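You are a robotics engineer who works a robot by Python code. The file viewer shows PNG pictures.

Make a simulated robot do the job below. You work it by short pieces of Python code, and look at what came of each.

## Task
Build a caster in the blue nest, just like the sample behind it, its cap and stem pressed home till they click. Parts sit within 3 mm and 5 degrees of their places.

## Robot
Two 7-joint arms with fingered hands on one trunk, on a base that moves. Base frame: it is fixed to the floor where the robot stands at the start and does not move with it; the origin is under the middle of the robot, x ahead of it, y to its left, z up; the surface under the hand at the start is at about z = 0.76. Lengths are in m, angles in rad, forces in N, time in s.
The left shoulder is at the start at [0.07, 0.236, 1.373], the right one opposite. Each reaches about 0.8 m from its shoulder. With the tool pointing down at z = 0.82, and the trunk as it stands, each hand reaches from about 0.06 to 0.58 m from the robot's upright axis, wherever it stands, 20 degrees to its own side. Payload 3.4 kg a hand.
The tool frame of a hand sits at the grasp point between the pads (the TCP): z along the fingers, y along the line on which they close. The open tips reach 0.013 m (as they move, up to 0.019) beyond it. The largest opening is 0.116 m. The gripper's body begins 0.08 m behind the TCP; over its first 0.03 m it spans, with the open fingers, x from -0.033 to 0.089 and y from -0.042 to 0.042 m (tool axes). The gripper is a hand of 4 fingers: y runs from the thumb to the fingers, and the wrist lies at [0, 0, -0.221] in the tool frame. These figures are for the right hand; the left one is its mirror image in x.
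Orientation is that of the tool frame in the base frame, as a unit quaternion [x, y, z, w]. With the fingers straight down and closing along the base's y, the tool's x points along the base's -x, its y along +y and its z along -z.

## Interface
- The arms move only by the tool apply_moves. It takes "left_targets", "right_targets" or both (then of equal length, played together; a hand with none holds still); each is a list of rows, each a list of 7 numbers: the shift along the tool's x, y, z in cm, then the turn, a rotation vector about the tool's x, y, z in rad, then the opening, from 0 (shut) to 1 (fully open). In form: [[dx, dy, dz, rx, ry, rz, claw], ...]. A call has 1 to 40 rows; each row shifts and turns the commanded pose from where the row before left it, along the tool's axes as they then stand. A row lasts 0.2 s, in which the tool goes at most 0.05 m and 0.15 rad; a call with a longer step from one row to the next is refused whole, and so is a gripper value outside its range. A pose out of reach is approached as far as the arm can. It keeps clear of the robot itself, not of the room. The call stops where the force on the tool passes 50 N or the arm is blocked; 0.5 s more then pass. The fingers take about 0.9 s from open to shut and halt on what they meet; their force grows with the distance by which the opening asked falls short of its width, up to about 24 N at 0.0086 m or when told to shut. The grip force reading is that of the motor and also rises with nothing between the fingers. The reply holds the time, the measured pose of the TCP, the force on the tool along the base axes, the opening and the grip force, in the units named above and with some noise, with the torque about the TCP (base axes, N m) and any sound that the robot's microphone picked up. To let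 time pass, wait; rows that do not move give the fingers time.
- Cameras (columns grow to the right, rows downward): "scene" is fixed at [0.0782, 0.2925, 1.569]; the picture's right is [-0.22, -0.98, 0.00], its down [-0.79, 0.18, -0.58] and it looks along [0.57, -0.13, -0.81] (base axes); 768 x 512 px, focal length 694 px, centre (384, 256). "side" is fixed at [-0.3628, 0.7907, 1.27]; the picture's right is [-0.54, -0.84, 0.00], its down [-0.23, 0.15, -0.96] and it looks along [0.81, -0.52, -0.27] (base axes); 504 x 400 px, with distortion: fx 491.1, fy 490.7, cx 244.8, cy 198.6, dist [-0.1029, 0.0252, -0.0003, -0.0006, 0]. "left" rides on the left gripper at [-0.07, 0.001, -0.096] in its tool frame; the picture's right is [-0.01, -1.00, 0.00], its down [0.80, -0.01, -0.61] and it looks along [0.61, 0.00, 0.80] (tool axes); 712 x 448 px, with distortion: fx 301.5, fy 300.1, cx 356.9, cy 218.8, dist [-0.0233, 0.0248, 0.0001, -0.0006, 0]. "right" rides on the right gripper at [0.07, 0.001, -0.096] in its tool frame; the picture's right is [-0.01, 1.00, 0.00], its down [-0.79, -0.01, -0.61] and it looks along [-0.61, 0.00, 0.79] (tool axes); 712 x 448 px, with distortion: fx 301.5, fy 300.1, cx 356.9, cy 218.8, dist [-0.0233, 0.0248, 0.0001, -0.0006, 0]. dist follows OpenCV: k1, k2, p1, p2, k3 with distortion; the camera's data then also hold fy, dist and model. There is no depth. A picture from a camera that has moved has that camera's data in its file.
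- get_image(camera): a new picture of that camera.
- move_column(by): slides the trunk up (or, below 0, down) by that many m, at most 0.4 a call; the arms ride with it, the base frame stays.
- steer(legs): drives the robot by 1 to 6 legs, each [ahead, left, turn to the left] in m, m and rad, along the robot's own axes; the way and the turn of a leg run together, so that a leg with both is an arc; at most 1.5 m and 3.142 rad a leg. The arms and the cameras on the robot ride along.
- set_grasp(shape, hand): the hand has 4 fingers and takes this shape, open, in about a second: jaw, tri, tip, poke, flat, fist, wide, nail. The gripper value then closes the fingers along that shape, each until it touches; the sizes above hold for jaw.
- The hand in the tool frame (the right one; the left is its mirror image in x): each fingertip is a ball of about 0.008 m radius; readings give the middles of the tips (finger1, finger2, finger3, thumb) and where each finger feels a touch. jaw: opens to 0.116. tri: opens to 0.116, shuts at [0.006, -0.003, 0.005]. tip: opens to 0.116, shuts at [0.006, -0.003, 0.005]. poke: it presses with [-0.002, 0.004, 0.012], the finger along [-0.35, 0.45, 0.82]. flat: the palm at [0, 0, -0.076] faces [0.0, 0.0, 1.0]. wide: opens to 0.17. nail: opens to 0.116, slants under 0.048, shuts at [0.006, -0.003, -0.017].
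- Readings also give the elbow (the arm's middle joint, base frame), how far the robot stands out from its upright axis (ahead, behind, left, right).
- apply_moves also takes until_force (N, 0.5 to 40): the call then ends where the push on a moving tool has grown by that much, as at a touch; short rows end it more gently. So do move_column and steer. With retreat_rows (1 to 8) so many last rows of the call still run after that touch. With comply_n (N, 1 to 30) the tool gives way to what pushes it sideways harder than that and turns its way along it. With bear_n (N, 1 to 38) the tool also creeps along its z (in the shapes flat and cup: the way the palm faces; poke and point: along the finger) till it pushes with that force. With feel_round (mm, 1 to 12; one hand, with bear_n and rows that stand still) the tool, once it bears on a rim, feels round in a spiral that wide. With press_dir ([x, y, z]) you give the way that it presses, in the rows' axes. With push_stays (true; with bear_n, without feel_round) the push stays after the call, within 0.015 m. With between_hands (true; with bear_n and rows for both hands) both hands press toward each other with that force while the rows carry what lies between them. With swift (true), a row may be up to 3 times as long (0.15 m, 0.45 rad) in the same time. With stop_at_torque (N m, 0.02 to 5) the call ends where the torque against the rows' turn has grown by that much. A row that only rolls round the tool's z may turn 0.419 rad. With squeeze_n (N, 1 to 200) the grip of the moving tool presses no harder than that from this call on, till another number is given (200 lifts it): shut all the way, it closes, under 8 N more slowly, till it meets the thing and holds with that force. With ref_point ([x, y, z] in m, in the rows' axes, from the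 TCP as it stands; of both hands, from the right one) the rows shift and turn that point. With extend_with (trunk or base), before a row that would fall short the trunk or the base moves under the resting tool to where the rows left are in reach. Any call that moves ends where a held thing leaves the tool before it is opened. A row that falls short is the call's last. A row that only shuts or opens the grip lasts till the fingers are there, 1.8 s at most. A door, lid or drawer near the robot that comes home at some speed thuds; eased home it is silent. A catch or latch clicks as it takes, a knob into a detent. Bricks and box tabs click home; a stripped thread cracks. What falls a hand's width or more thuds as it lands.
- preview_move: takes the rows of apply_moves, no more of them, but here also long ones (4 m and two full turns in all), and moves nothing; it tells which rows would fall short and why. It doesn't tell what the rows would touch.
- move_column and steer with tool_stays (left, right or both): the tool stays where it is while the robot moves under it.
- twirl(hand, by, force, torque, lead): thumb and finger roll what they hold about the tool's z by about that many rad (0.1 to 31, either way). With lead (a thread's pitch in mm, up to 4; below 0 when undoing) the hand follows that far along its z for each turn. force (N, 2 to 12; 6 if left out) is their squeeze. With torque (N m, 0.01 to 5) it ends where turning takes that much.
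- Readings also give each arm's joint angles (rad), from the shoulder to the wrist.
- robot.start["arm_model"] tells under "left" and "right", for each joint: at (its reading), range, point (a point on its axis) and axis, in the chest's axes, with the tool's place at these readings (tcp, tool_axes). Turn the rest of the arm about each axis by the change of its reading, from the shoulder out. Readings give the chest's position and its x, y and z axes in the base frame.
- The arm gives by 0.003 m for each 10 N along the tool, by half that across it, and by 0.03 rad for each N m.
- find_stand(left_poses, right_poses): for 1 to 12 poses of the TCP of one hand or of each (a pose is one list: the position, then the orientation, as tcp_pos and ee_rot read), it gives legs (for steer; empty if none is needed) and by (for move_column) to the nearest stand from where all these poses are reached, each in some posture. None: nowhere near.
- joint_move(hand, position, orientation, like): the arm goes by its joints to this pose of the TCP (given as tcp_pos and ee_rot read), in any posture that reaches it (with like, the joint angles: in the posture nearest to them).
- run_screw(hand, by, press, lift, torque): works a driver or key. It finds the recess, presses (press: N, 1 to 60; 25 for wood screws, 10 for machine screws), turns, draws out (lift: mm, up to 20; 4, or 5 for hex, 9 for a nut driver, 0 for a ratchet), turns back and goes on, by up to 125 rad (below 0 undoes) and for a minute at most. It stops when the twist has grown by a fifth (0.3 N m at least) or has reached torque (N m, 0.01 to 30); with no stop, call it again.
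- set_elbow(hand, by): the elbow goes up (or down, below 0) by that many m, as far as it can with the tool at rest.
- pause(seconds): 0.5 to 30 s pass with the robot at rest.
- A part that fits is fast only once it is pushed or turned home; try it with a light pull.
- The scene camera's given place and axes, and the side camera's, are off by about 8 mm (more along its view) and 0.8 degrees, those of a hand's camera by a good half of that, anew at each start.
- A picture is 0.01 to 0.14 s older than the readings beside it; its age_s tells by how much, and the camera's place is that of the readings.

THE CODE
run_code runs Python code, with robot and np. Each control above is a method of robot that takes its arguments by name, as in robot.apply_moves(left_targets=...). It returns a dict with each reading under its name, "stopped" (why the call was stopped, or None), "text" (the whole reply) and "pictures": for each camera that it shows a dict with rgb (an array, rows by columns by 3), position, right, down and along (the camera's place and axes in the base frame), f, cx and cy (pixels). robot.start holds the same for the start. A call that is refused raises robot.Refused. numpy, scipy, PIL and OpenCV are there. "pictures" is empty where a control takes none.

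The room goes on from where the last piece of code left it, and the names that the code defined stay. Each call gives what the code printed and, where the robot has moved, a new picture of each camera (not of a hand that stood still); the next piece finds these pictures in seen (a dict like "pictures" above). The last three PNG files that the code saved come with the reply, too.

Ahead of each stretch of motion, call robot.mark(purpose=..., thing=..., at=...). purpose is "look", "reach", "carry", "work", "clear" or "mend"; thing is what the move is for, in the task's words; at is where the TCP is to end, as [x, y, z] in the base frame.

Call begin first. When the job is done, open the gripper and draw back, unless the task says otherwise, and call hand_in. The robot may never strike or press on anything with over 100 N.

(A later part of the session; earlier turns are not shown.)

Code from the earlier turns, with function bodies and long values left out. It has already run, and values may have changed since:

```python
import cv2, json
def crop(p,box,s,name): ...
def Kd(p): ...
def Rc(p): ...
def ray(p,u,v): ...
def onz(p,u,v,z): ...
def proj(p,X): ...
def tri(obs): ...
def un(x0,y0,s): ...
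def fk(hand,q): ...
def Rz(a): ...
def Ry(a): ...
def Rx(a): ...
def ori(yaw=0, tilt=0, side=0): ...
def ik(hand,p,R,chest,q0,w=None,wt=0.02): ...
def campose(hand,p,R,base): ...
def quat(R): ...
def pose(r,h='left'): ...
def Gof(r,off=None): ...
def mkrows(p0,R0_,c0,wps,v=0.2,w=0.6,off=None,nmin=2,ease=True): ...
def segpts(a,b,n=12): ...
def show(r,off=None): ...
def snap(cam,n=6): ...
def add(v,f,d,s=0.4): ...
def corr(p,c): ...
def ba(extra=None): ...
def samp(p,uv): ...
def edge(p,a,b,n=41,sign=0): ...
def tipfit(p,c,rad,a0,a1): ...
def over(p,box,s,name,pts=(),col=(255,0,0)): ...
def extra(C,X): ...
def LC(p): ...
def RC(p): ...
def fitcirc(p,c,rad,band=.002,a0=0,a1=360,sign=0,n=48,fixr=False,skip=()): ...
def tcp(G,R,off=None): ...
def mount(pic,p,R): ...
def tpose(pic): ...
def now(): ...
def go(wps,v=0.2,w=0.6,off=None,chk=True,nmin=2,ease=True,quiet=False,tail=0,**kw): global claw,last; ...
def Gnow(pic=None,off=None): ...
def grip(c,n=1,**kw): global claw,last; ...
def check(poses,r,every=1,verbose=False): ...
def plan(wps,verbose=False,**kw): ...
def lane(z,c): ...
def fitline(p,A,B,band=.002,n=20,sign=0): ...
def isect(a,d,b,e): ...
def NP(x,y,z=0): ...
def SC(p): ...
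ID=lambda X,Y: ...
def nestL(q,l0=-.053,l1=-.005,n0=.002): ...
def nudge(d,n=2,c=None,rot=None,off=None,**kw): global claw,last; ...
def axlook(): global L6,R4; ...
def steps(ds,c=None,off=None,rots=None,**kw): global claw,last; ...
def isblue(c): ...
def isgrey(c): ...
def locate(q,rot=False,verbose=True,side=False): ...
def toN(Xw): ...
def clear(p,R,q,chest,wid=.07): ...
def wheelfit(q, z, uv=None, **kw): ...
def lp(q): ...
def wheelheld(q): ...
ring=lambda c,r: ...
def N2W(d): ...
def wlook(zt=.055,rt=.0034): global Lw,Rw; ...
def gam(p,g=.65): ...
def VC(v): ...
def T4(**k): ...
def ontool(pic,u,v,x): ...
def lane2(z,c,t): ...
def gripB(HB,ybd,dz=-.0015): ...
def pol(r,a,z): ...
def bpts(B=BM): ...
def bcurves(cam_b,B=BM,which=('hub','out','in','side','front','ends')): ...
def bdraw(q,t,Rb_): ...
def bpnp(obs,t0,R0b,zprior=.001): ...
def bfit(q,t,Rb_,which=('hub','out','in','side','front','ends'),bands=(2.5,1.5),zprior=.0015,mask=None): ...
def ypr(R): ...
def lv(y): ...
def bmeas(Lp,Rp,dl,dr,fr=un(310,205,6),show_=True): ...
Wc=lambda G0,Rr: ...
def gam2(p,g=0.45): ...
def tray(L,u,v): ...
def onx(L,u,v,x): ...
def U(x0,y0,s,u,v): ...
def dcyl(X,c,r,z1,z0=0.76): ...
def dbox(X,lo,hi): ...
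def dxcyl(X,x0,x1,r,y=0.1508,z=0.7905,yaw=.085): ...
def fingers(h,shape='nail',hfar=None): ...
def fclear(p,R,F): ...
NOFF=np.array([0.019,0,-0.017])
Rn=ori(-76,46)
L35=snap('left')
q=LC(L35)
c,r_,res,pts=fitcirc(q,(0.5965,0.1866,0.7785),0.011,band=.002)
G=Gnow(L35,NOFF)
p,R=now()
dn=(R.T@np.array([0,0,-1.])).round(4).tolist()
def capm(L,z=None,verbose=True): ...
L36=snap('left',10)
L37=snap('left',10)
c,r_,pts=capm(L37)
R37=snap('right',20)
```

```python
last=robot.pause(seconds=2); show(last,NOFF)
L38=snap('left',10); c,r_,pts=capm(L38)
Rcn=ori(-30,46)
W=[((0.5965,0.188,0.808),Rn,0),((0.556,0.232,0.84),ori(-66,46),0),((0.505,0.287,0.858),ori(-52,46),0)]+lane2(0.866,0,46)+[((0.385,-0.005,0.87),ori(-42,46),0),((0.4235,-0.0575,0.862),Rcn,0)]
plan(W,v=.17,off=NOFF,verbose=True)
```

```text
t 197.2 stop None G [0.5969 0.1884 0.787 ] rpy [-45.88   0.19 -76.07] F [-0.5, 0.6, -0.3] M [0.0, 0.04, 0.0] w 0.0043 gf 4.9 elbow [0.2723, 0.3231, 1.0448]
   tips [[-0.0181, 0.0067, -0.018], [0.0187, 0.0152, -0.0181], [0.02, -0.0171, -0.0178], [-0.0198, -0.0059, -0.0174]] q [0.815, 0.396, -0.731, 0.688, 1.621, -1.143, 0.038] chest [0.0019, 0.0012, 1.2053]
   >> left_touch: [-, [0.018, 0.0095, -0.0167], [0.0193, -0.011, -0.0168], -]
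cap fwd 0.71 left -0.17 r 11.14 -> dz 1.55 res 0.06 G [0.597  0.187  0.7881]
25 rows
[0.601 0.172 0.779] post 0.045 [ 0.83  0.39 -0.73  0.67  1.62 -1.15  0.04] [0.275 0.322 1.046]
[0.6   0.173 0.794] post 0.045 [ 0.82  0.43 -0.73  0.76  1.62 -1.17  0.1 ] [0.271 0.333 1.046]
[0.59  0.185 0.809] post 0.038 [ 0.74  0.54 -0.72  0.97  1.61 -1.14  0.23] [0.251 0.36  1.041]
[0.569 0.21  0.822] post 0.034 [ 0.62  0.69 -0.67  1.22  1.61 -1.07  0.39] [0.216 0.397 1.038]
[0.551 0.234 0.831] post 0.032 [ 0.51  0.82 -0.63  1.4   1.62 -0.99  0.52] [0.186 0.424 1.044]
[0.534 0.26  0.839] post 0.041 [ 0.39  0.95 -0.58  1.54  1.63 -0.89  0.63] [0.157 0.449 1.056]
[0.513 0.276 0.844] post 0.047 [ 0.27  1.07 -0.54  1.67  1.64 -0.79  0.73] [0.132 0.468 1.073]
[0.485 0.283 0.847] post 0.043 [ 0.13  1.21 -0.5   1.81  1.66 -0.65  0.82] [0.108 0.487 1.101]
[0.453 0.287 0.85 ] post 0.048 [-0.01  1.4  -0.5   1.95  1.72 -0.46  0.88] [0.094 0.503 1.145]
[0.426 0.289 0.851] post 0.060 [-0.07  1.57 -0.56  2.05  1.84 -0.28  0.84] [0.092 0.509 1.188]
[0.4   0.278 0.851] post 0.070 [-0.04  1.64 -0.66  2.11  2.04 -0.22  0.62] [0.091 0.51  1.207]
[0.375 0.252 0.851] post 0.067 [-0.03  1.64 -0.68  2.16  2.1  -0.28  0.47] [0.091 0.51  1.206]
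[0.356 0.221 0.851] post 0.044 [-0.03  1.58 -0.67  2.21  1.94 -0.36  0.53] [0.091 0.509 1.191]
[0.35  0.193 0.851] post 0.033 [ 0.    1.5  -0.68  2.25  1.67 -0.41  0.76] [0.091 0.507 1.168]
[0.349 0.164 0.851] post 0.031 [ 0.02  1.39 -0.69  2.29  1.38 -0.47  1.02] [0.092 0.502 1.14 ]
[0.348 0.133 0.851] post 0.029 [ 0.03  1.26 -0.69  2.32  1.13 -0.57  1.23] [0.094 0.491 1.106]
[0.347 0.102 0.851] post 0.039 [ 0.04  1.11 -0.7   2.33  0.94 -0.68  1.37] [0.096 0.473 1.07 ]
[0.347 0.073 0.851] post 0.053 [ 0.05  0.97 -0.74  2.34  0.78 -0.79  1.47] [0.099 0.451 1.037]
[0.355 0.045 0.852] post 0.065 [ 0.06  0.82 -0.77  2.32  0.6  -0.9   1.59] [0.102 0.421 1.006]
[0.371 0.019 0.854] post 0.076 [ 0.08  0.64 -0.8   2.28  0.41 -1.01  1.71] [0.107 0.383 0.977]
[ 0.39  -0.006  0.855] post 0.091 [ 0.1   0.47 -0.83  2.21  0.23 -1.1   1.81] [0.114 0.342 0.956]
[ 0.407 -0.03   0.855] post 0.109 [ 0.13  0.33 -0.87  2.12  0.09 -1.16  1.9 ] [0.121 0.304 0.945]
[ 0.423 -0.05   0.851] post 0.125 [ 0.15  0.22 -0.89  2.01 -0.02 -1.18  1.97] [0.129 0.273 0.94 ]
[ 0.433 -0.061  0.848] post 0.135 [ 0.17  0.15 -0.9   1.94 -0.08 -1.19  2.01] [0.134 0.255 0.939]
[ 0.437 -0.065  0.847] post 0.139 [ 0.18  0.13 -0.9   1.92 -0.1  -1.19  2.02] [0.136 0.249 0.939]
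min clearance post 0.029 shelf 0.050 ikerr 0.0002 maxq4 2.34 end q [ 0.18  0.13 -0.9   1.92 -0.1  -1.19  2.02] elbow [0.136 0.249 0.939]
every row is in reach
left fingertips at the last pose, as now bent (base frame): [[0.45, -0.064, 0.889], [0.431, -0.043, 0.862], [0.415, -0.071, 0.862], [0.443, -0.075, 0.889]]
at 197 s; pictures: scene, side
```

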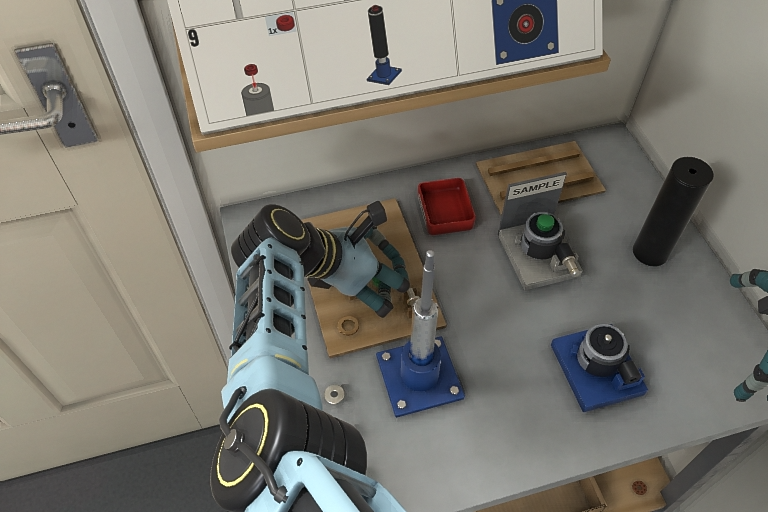

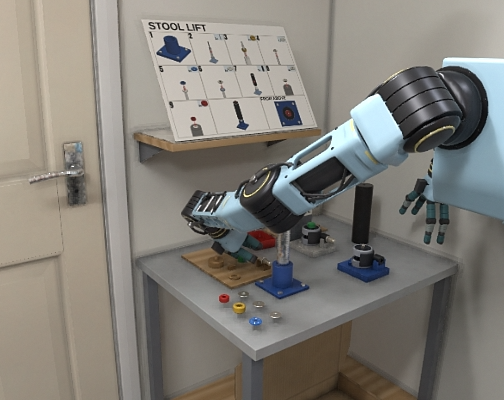

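```python
W=[((0.5965,0.188,0.808),Rn,0),((0.556,0.234,0.84),ori(-66,46),0),((0.505,0.289,0.858),ori(-52,46),0),((0.413,0.30,0.866),ori(-45,46),0),((0.341,0.215,0.866),ori(-66,46),0),((0.336,0.09,0.866),ori(-62,46),0),((0.385,-0.005,0.868),ori(-42,46),0),((0.4235,-0.0575,0.856),Rcn,0)]
go(W,v=.17,off=NOFF)
L39=snap('left',10); c,r_,pts=capm(L39); q=locate(LC(L39)); over(gam(L39),(226,150,486,380),5,'a.png',list(pts)+list(q['pts']))
R39=snap('right',12); crop(gam2(R39,.7),(320,250,440,380),9,'b.png')
```

```text
min clearance post 0.035 shelf 0.050 ikerr 0.0002 maxq4 2.34 end q [ 0.19  0.15 -0.92  1.9  -0.1  -1.17  2.05] elbow [0.139 0.253 0.94 ]
t 203.1 stop None G [ 0.4249 -0.0568  0.8564] rpy [-45.69   0.01 -30.18] F [0.9, -0.1, -0.9] M [-0.02, 0.02, 0.05] w 0.0 gf 4.7 elbow [0.1244, 0.2393, 0.9367]
   tips [[-0.0186, 0.0061, -0.0167], [0.0183, 0.0057, -0.0184], [0.0191, -0.0056, -0.018], [-0.0187, -0.0051, -0.0171]] q [0.124, 0.089, -0.855, 1.911, -0.127, -1.173, 1.957] chest [0.0023, -0.0005, 1.2041]
   >> left joints allow a turn about the tool's z of: [6.283, -0.698]
   >> heard: thud, thud
cap fwd -0.08 left 0.74 r 9.11 -> dz -24.79 res 0.42 G [ 0.4232 -0.0585  0.8552]
locate [32  8  0 27] [ 2.15 -0.47  2.37  0.02 -0.06 -3.37] res mm 0.05
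at 203 s; pictures: scene, left, side, a.png, b.png
```

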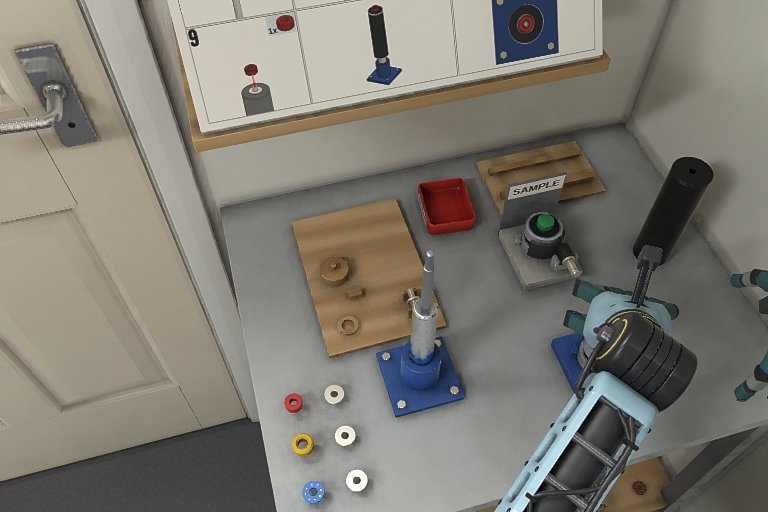

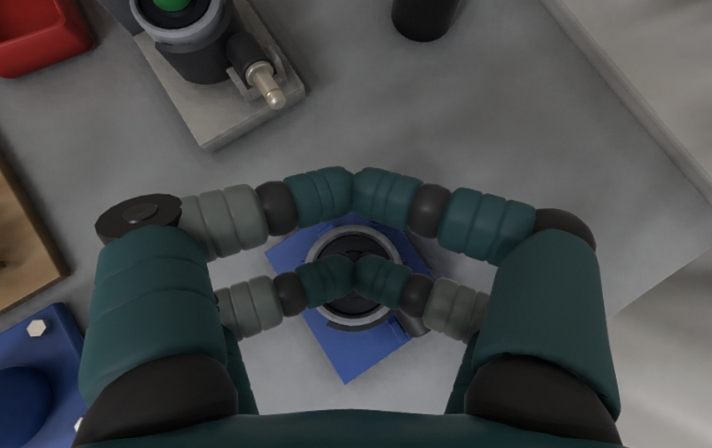

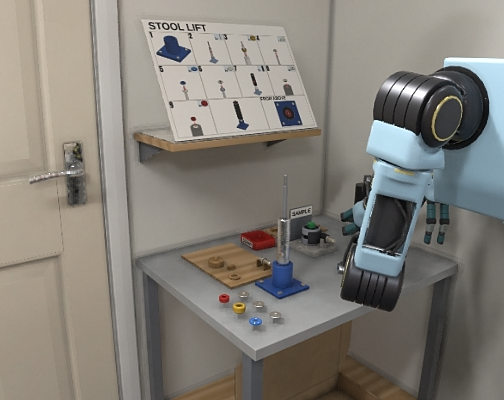

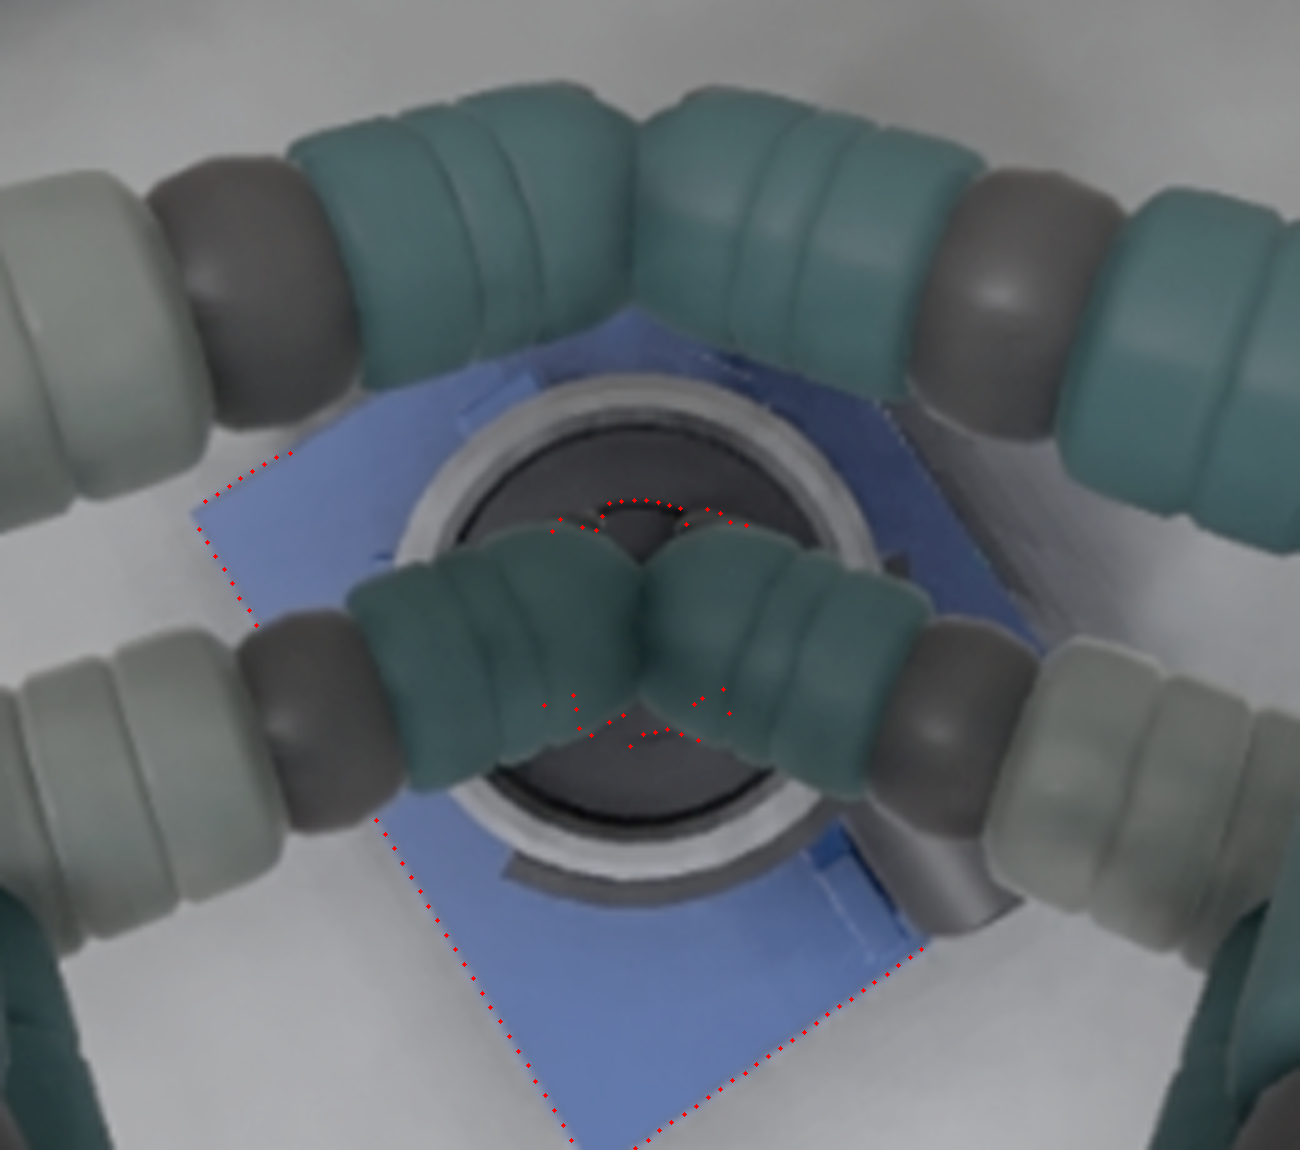

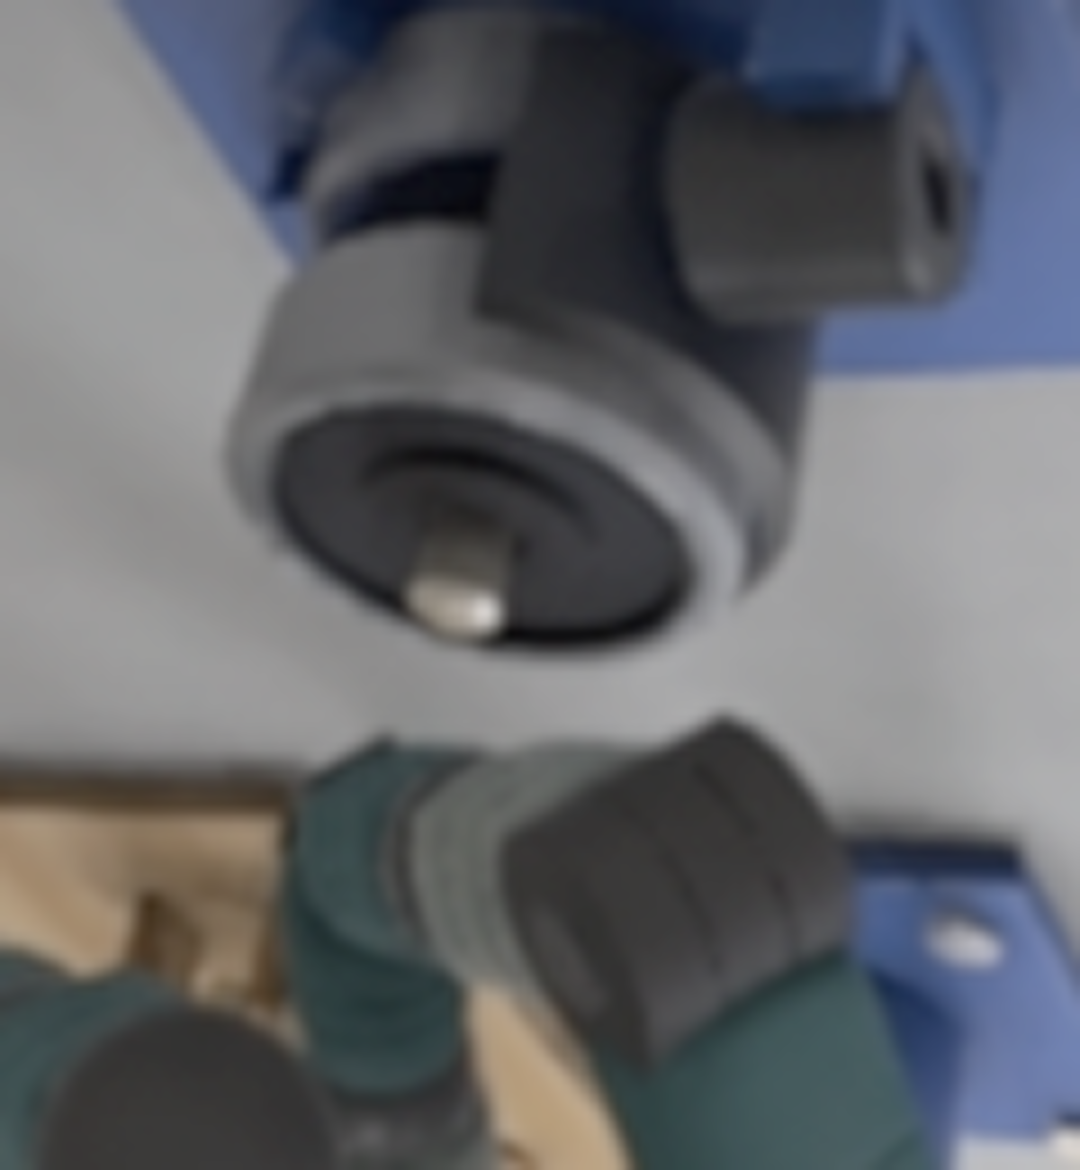

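```python
Sc12=snap('scene',12); Sd12=snap('side',20); R40=snap('right',12); L40=snap('left',12)
def green(p):
    a=p['rgb'].astype(int); m=(a[...,1]>a[...,0]*1.25+3)&(a[...,1]>a[...,2]*1.2+3)
    n,lab,st,cen=cv2.connectedComponentsWithStats(m.astype(np.uint8)); return [(cen[i].round(1).tolist(),int(st[i,4])) for i in range(1,n) if st[i,4]>=3]
for n,p in (('scene',Sc12),('side',Sd12),('right',R40),('left',L40)): print(n,green(p))
crop(gam(Sc12),(0,0,768,512),2,'a.png'); crop(gam(Sd12),(0,0,504,400),3,'b.png'); crop(gam(R40),(0,0,712,448),2,'c.png')
```

```text
scene [([545.0, 222.2], 289)]
side [([310.7, 224.9], 50)]
right [([222.9, 315.5], 289)]
left [([171.8, 4.5], 357)]
at 203 s; pictures: a.png, b.png, c.png
```

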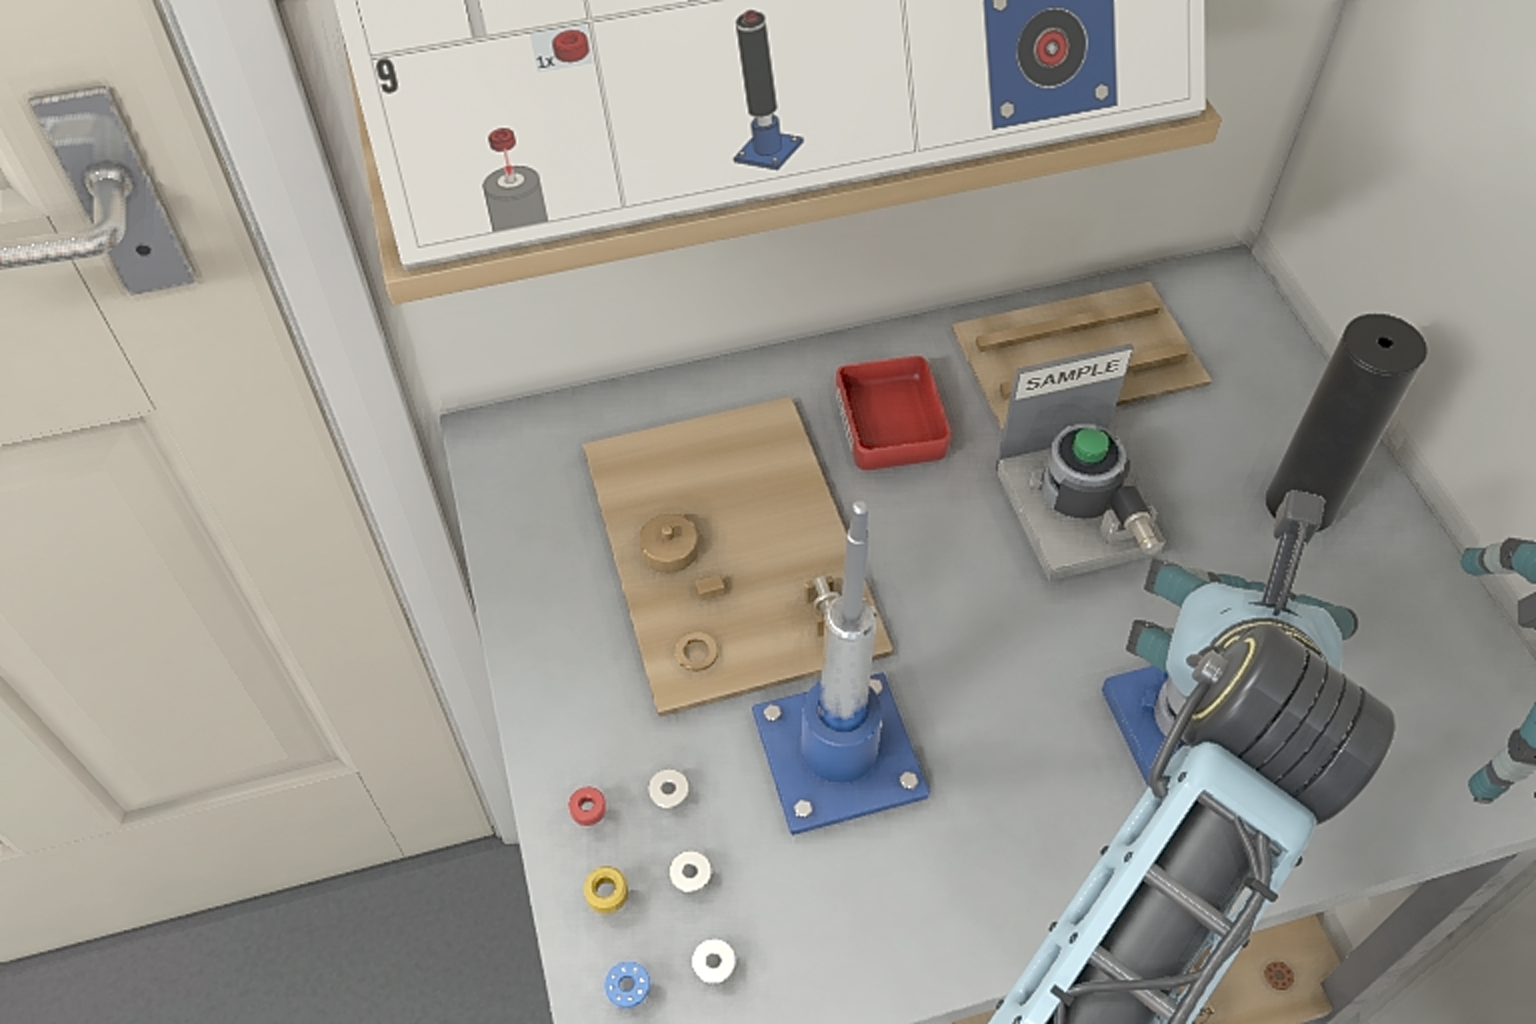

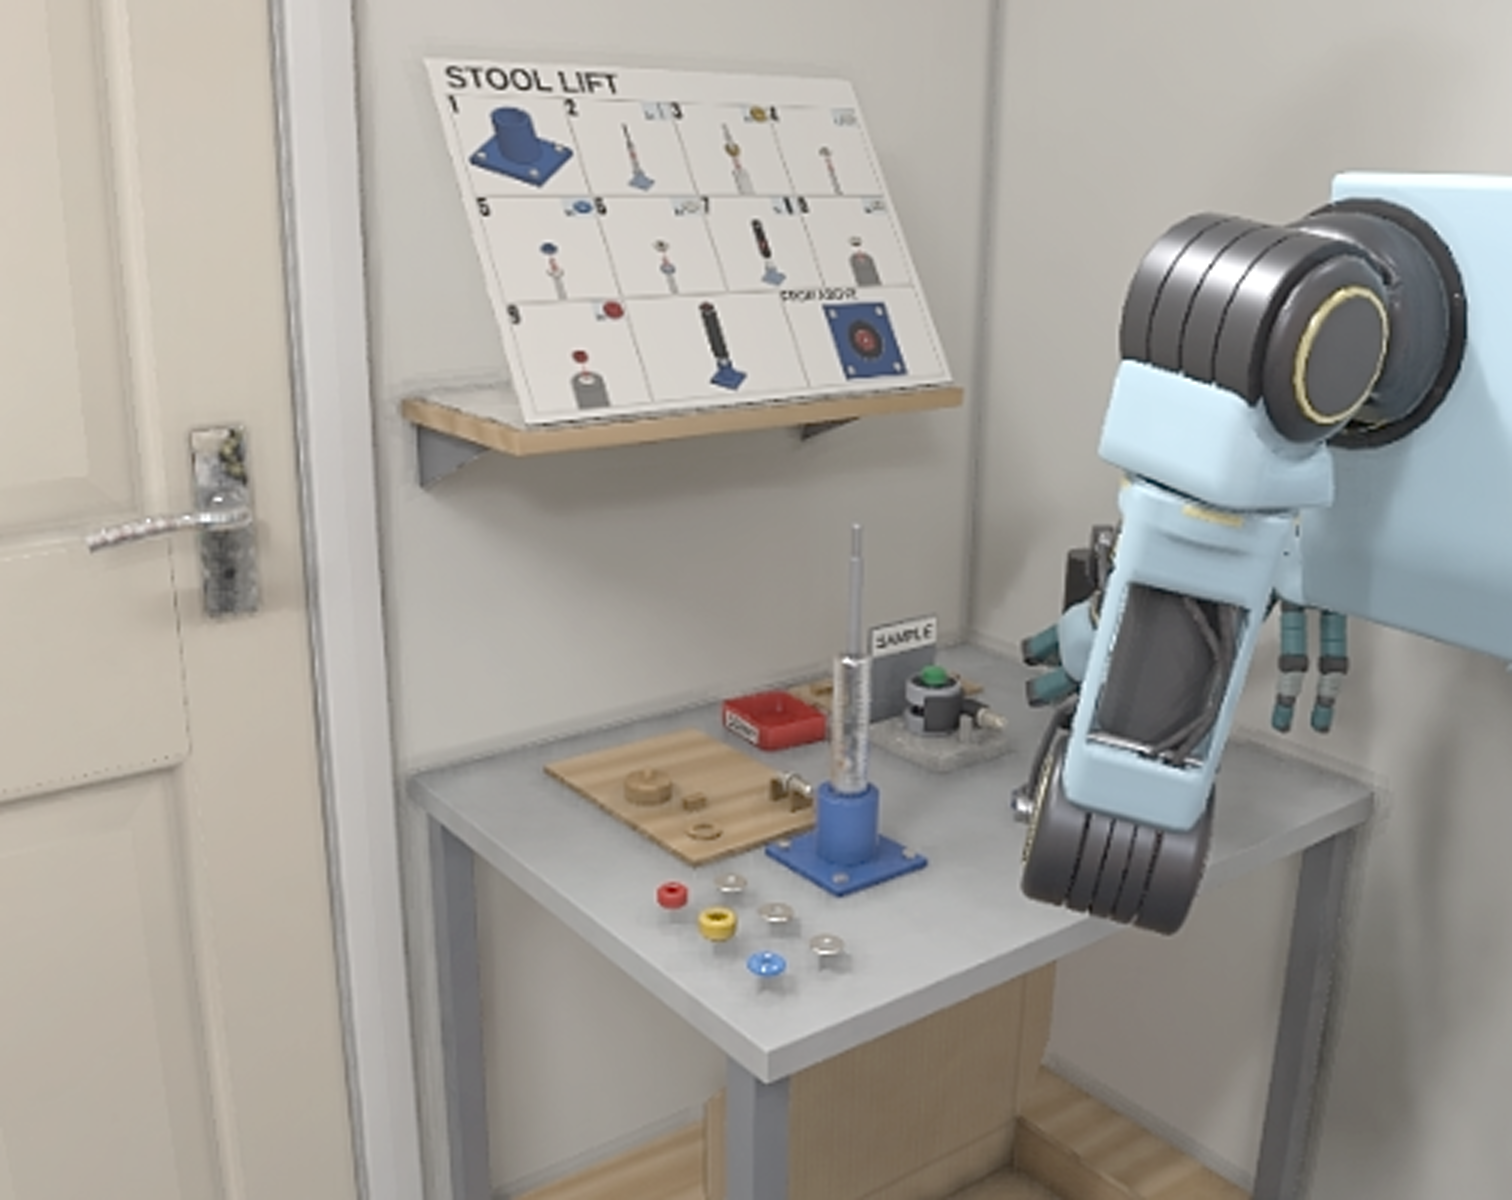

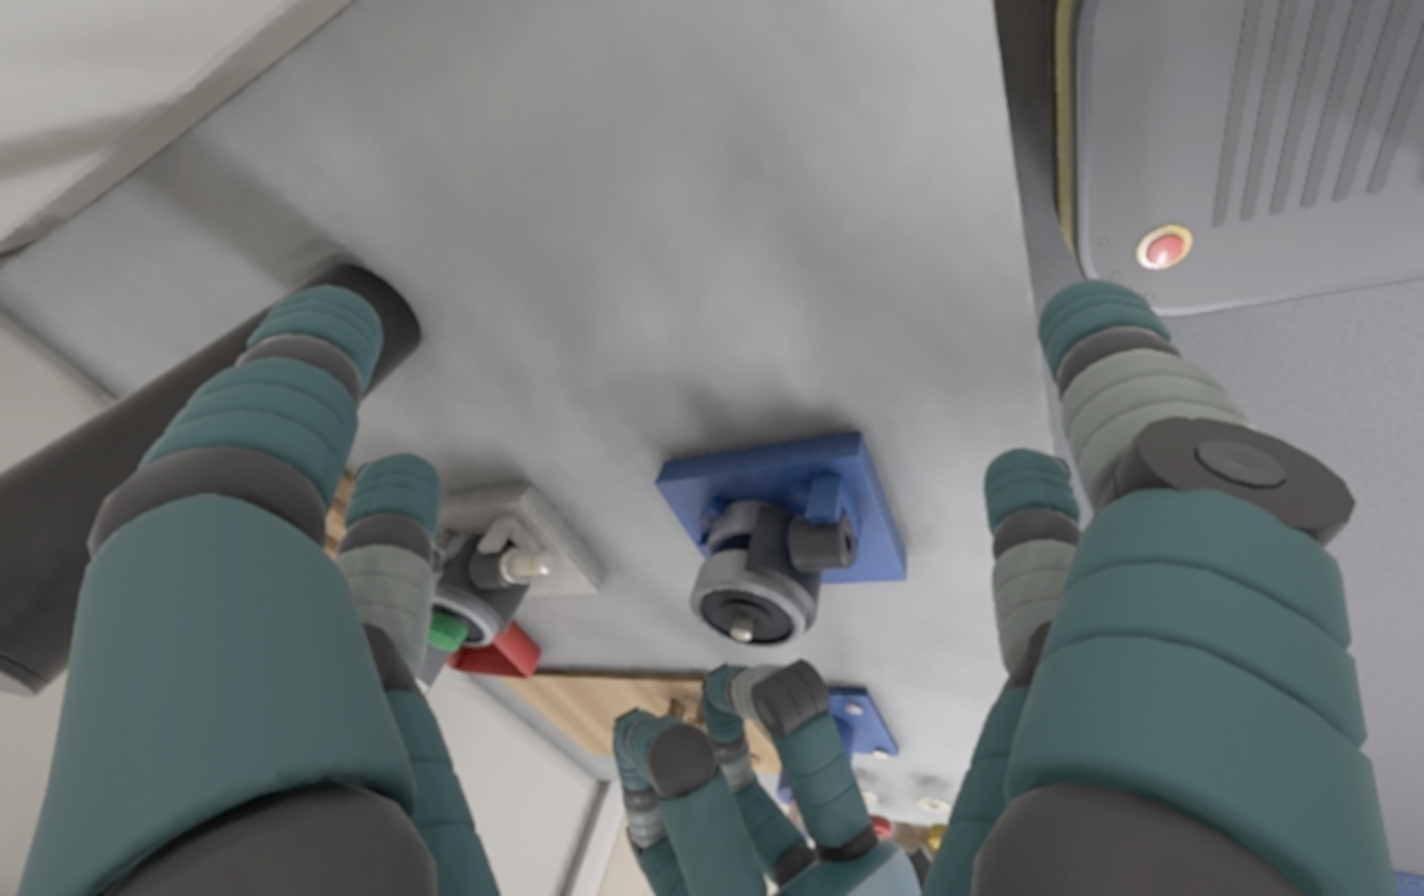

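```python
W=[((0.385,-0.005,0.875),ori(-42,46),.3),((0.335,0.09,0.872),ori(-62,44),.6),((0.29,0.20,0.865),ori(-78,44),1),((0.215,0.27,0.86),ori(-88,46),1)]
plan(W,v=.2,off=NOFF,verbose=True)
q=SC(Sc12)
for uv in ((1535,840),(1300,915),(1000,1010),(553,1020),(442,412)): print(onz(q,uv[0]/2,uv[1]/2,0.76).round(3))
q=RC(R40)
for uv in ((995,5),(1040,330),(1050,440)): print('edge',onz(q,uv[0]/2,uv[1]/2,0.76).round(3))
for z in (0.15,0.2,0.25,0.3): print(z,onz(q,1165/2,247/2,z).round(3),onz(q,1080/2,150/2,z).round(3),onz(q,1300/2,295/2,z).round(3))
```

```text
13 rows
[ 0.431 -0.061  0.844] post 0.135 [ 0.11  0.12 -0.85  1.95 -0.1  -1.17  1.94] [0.12  0.246 0.935]
[ 0.418 -0.044  0.853] post 0.120 [ 0.09  0.21 -0.83  2.05 -0.   -1.18  1.88] [0.114 0.271 0.936]
[ 0.397 -0.017  0.86 ] post 0.099 [ 0.06  0.36 -0.79  2.19  0.16 -1.16  1.79] [0.106 0.313 0.944]
[0.378 0.013 0.86 ] post 0.079 [ 0.03  0.54 -0.74  2.28  0.35 -1.1   1.68] [0.098 0.358 0.961]
[0.36  0.044 0.859] post 0.064 [ 0.    0.72 -0.68  2.34  0.56 -1.02  1.56] [0.092 0.4   0.987]
[0.343 0.076 0.857] post 0.056 [-0.04  0.91 -0.61  2.37  0.78 -0.91  1.42] [0.085 0.44  1.023]
[0.327 0.111 0.855] post 0.053 [-0.11  1.13 -0.55  2.38  1.03 -0.76  1.23] [0.08  0.475 1.073]
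[0.312 0.149 0.853] post 0.060 [-0.19  1.37 -0.49  2.37  1.36 -0.58  0.95] [0.081 0.499 1.134]
[0.295 0.183 0.85 ] post 0.080 [-0.19  1.61 -0.56  2.34  1.81 -0.43  0.5 ] [0.092 0.508 1.195]
[0.271 0.212 0.848] post 0.111 [-0.03  1.75 -0.81  2.32  2.24 -0.41  0.  ] [0.089 0.507 1.232]
[0.242 0.237 0.847] post 0.145 [ 0.11  1.83 -1.03  2.31  2.49 -0.47 -0.36] [0.078 0.505 1.253]
[0.222 0.251 0.846] post 0.169 [ 0.17  1.88 -1.15  2.3   2.59 -0.52 -0.54] [0.071 0.503 1.264]
[0.216 0.255 0.845] post 0.177 [ 0.18  1.89 -1.18  2.29  2.62 -0.53 -0.59] [0.069 0.502 1.267]
min clearance post 0.053 shelf 0.182 ikerr 0.0002 maxq4 2.38 end q [ 0.18  1.89 -1.18  2.29  2.62 -0.53 -0.59] elbow [0.069 0.502 1.267]
every row is in reach
left fingertips at the last pose, as now bent (base frame): [[0.222, 0.244, 0.886], [0.221, 0.272, 0.86], [0.209, 0.271, 0.86], [0.211, 0.244, 0.887]]
[ 0.308 -0.237  0.76 ]
[ 0.296 -0.076  0.76 ]
[0.281 0.115 0.76 ]
[0.33  0.364 0.76 ]
[0.794 0.388 0.76 ]
edge [ 0.308 -0.233  0.76 ]
edge [ 0.302 -0.134  0.76 ]
edge [ 0.301 -0.082  0.76 ]
0.15 [0.11  0.176 0.15 ] [0.199 0.032 0.15 ] [-0.027  0.277  0.15 ]
0.2 [0.123 0.149 0.2  ] [0.206 0.014 0.2  ] [-0.006  0.244  0.2  ]
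0.25 [0.136 0.122 0.25 ] [ 0.214 -0.004  0.25 ] [0.016 0.21  0.25 ]
0.3 [0.149 0.095 0.3  ] [ 0.221 -0.023  0.3  ] [0.037 0.177 0.3  ]
at 203 s; pictures: scene, side
```

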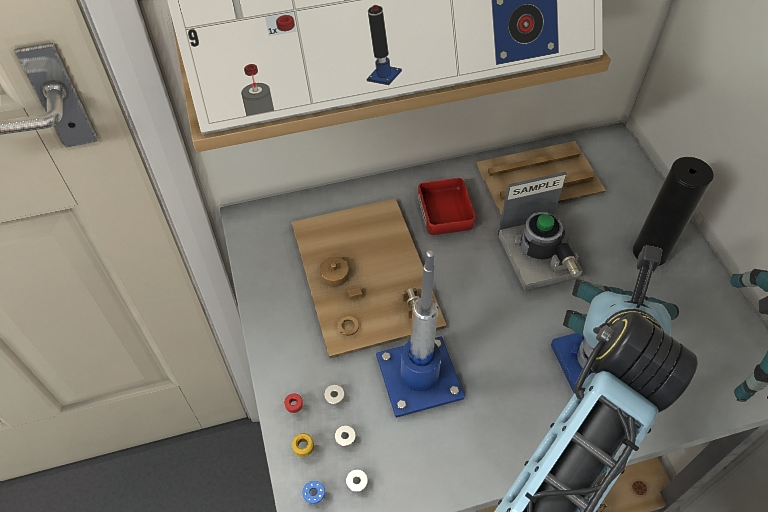

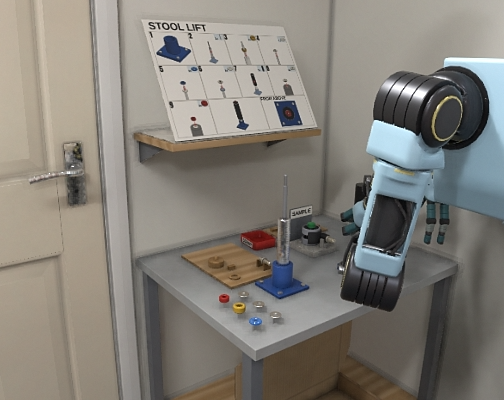

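```python
W=[((0.385,-0.005,0.875),ori(-42,46),.3),((0.335,0.09,0.872),ori(-60,44),.6),((0.29,0.19,0.865),ori(-68,44),1),((0.225,0.27,0.86),ori(-72,46),1)]
robot.mark(purpose='mend',thing='cap',at=tcp(W[-1][0],W[-1][1],NOFF))
go(W,v=.2,off=NOFF)
Sc13=snap('scene',8); Sd13=snap('side',12); R41=snap('right',8); L41=snap('left',12)
for n,p in (('scene',Sc13),('side',Sd13),('right',R41),('left',L41)): print(n,green(p))
crop(gam(L41),(0,0,712,448),2,'a.png'); crop(gam(R41),(0,0,712,448),2,'b.png')
```

```text
min clearance post 0.054 shelf 0.182 ikerr 0.0006 maxq4 2.41 end q [ 0.66  1.92 -1.67  2.36  2.55 -0.38 -0.42] elbow [0.026 0.501 1.255]
t 206.9 stop None G [0.2249 0.2719 0.8572] rpy [-45.99   0.17 -71.45] F [0.2, 0.1, 0.4] M [0.01, 0.0, -0.03] w 0.116 gf 0.1 elbow [0.0355, 0.5011, 1.2625]
   tips [[-0.019, 0.0655, 0.0051], [0.0191, 0.0663, 0.004], [0.0195, -0.0657, 0.0055], [-0.0186, -0.0663, 0.0052]] q [0.536, 1.92, -1.574, 2.367, 2.667, -0.349, -0.529] chest [0.0001, 0.0011, 1.2024]
   >> left joints allow a turn about the tool's z of: [2.967, -3.665]
scene [([545.0, 222.2], 288)]
side [([307.9, 224.4], 9)]
right [([222.5, 315.0], 277)]
left [([311.5, 320.6], 53)]
at 207 s; pictures: scene, left, side, a.png, b.png
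```

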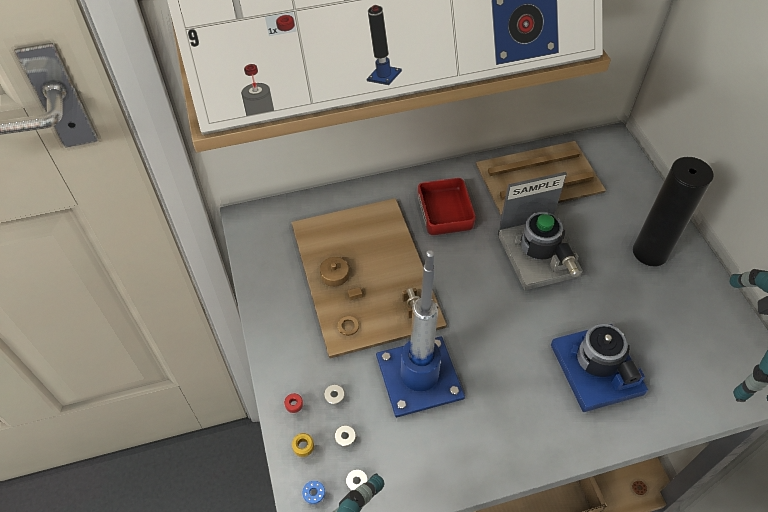

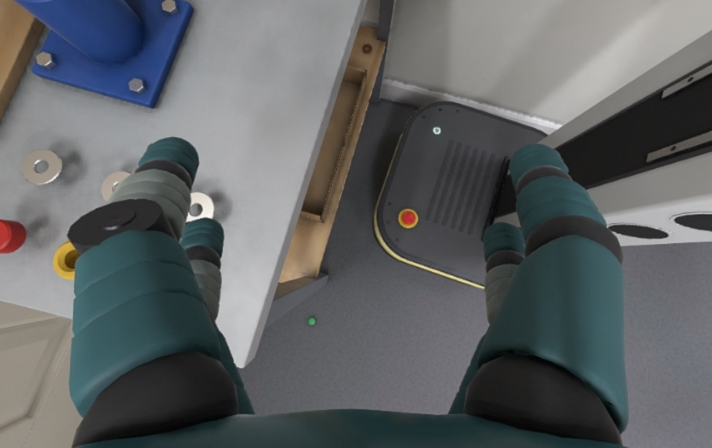

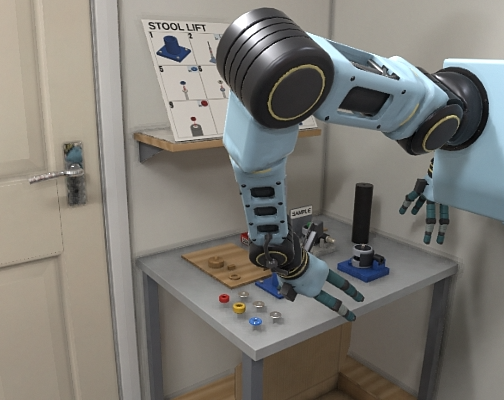

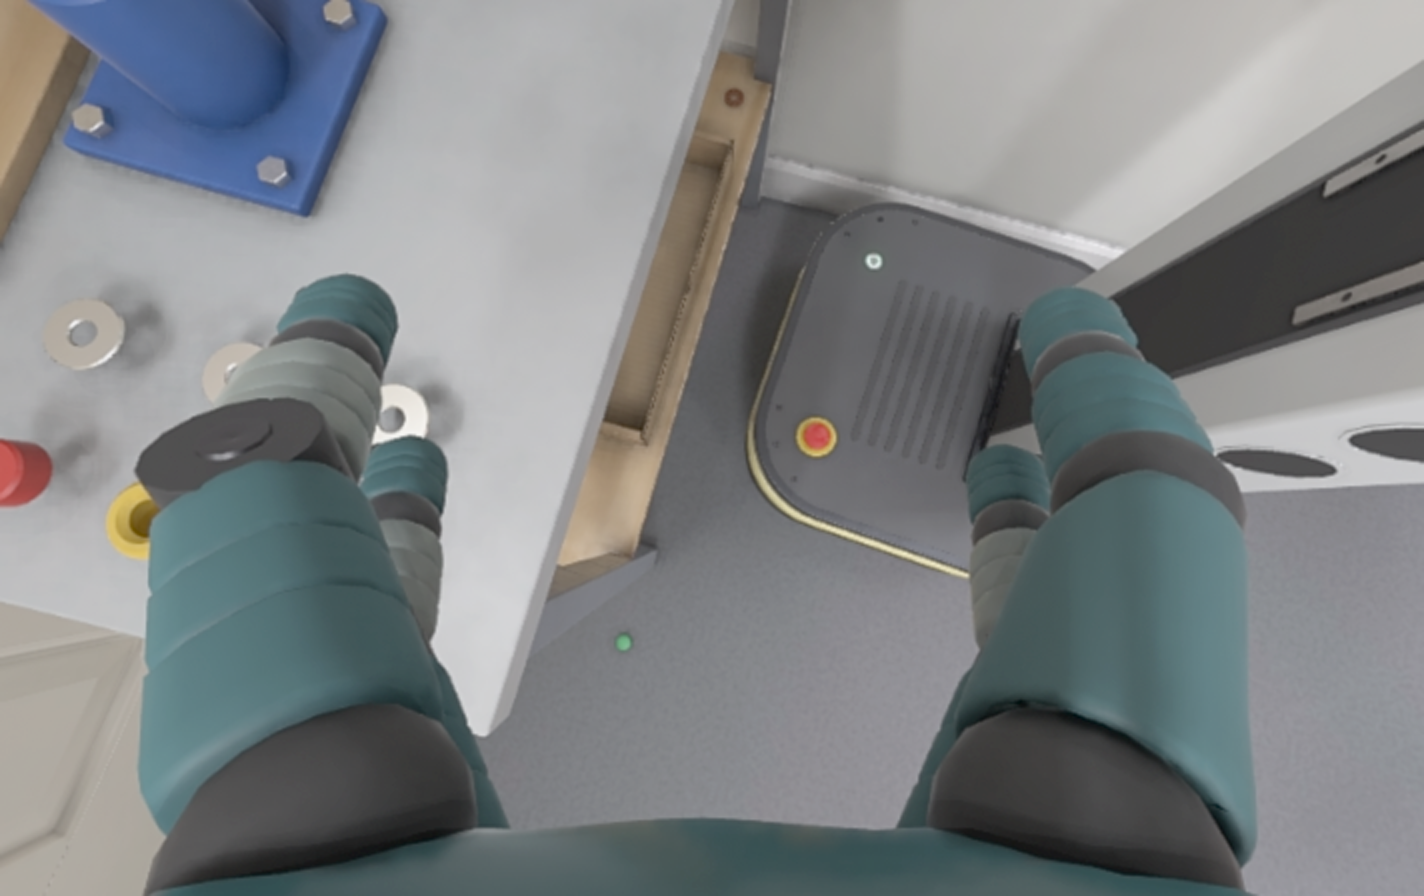

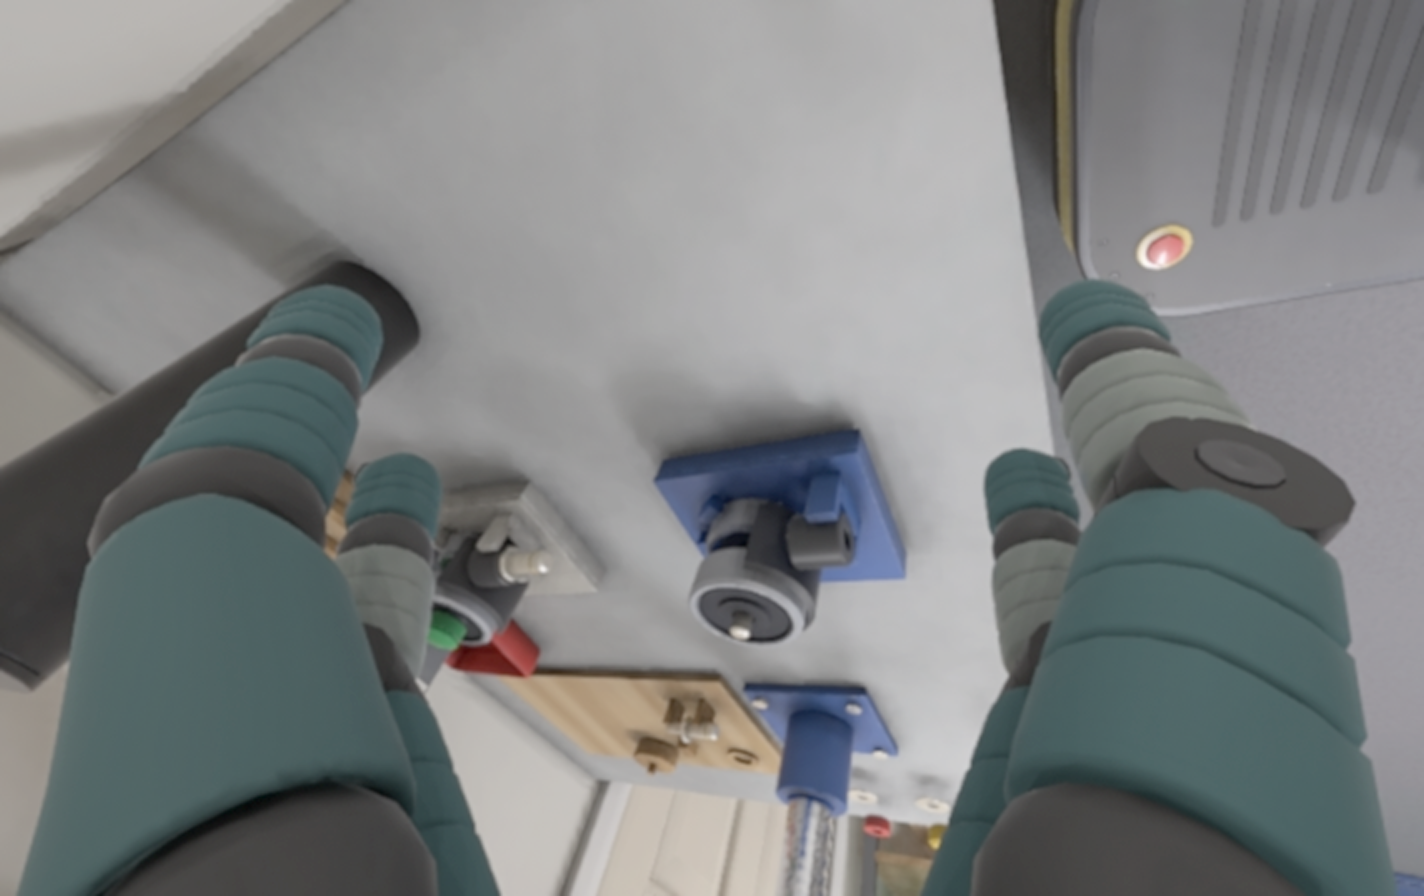

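```python
L41=snap('left',40); q=LC(L41); print(q['position'])
g=green(L41); print(g)
CF=onz(q,*g[0][0],0.006); print('cap',CF.round(3))
for nm,uv in dict(leg=(655,555),leg2=(750,205),basecorner=(775,500),baseleft=(965,578),wallfoot=(800,205),wallfoot2=(1100,270)).items(): print(nm,onz(q,uv[0]/2,uv[1]/2,0.0).round(3),onz(q,uv[0]/2,uv[1]/2,0.15).round(3))
print('table corner',onz(q,485/2,735/2,.76).round(3))
s=SC(Sc13)
for uv in ((0,480),(247,417),(250,400)): print('door foot',onz(s,*uv,0.0).round(3))
crop(gam(L41),(296,305,328,337),30,'a.png'); crop(gam(Sd13),(0,0,504,400),3,'b.png')
print(last['text']); print({k:(v if k!='pictures' and k!='arm_model' and k!='text' else '') for k,v in robot.start.items()})
```

```text
[0.2262 0.2664 0.9777]
[([311.5, 320.6], 53)]
cap [0.29  0.477 0.006]
leg [0.288 0.337 0.   ] [0.279 0.326 0.15 ]
leg2 [ 0.336 -0.283  0.   ] [ 0.32  -0.199  0.15 ]
basecorner [0.135 0.191 0.   ] [0.149 0.203 0.15 ]
baseleft [-0.192  0.21   0.   ] [-0.128  0.219  0.15 ]
wallfoot [ 0.254 -0.313  0.   ] [ 0.25  -0.224  0.15 ]
wallfoot2 [-0.275 -0.372  0.   ] [-0.198 -0.274  0.15 ]
table corner [0.274 0.358 0.76 ]
door foot [0.761 1.029 0.   ]
door foot [0.792 0.47  0.   ]
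door foot [0.833 0.459 0.   ]
t: 206.9
left_tcp_pos: [0.233, 0.2478, 0.8591]
left_ee_rot: [0.538, 0.747, -0.227, 0.318]
left_ft_force: [0.2, 0.1, 0.4]
left_moment: [0.01, 0.0, -0.03]
left_grip_width: 0.116
left_grip_force: 0.1
left_shape: nail
left_fingertips: [[-0.019, 0.0655, 0.0051], [0.0191, 0.0663, 0.004], [0.0195, -0.0657, 0.0055], [-0.0186, -0.0663, 0.0052]]
left_joint angles: [0.536, 1.92, -1.574, 2.367, 2.667, -0.349, -0.529]
left_elbow: [0.0355, 0.5011, 1.2625]
right_tcp_pos: [0.3683, -0.2, 0.8752]
right_ee_rot: [-0.567, 0.812, -0.078, 0.114]
right_ft_force: [-0.9, 0.3, 0.0]
right_moment: [0.01, 0.02, -0.01]
right_grip_width: 0.116
right_grip_force: 0.1
right_shape: jaw
right_fingertips: [[0.0189, 0.0656, 0.0045], [-0.0189, 0.0668, 0.0055], [-0.0194, -0.066, 0.0054], [0.019, -0.0655, 0.0049]]
right_joint angles: [-0.18, 0.024, -0.143, 2.395, -0.042, -1.937, -2.665]
right_elbow: [0.0506, -0.2358, 0.9302]
left joints allow a turn about the tool's z of: [2.967, -3.665]
trunk travel left (down, up): [-0.711, 0.229]
robot x, y, heading: [0.0008, -0.002, -0.004]
stands out: [0.448, 0.263, 0.566, 0.293]
chest position: [0.0001, 0.0011, 1.2024]
chest axes: [[1.0, 0.0, -0.0008], [0.0, 1.0, -0.0011], [0.0008, 0.0011, 1.0]]
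{'stopped': None, 'text': '', 't': 0.0, 'left_tcp_pos': [0.38, 0.359, 1.0296], 'left_ee_rot': [0.0, 1.0, -0.001, -0.001], 'left_ft_force': [-0.1, 0.4, 0.2], 'left_moment': [0.0, -0.02, -0.01], 'left_grip_width': 0.1158, 'left_grip_force': 0.0, 'left_shape': 'jaw', 'left_fingertips': [[-0.0186, 0.0657, 0.0052], [0.0193, 0.0657, 0.0049], [0.0186, -0.0662, 0.0053], [-0.0197, -0.0669, 0.0056]], 'left_joint angles': [-0.024, 1.0, -0.096, 2.039, 1.005, -1.719, 2.016], 'left_elbow': [0.0942, 0.4644, 1.2224], 'right_tcp_pos': [0.5324, -0.1082, 1.0626], 'right_ee_rot': [0.001, 1.0, -0.001, 0.0], 'right_ft_force': [0.6, 1.3, 0.0], 'right_moment': [-0.06, 0.02, -0.01], 'right_grip_width': 0.116, 'right_grip_force': 0.0, 'right_shape': 'jaw', 'right_fingertips': [[0.0189, 0.0656, 0.0045], [-0.0189, 0.0668, 0.0055], [-0.0194, -0.066, 0.0054], [0.019, -0.0655, 0.0049]], 'right_joint angles': [0.705, 0.005, -0.41, 1.361, 0.293, -2.005, -1.127], 'right_elbow': [0.2644, -0.227, 1.1829], 'trunk travel left (down, up)': [-0.88, 0.06], 'robot x, y, heading': [0.0008, -0.002, -0.004], 'stands out': [0.581, 0.263, 0.542, 0.294], 'chest position': [0.0026, 0.0018, 1.3733], 'chest axes': [[1.0, 0.0, -0.0024], [0.0, 1.0, -0.0012], [0.0024, 0.0012, 1.0]], 'pictures': '', 'arm_model': ''}
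at 207 s; pictures: a.png, b.png
```

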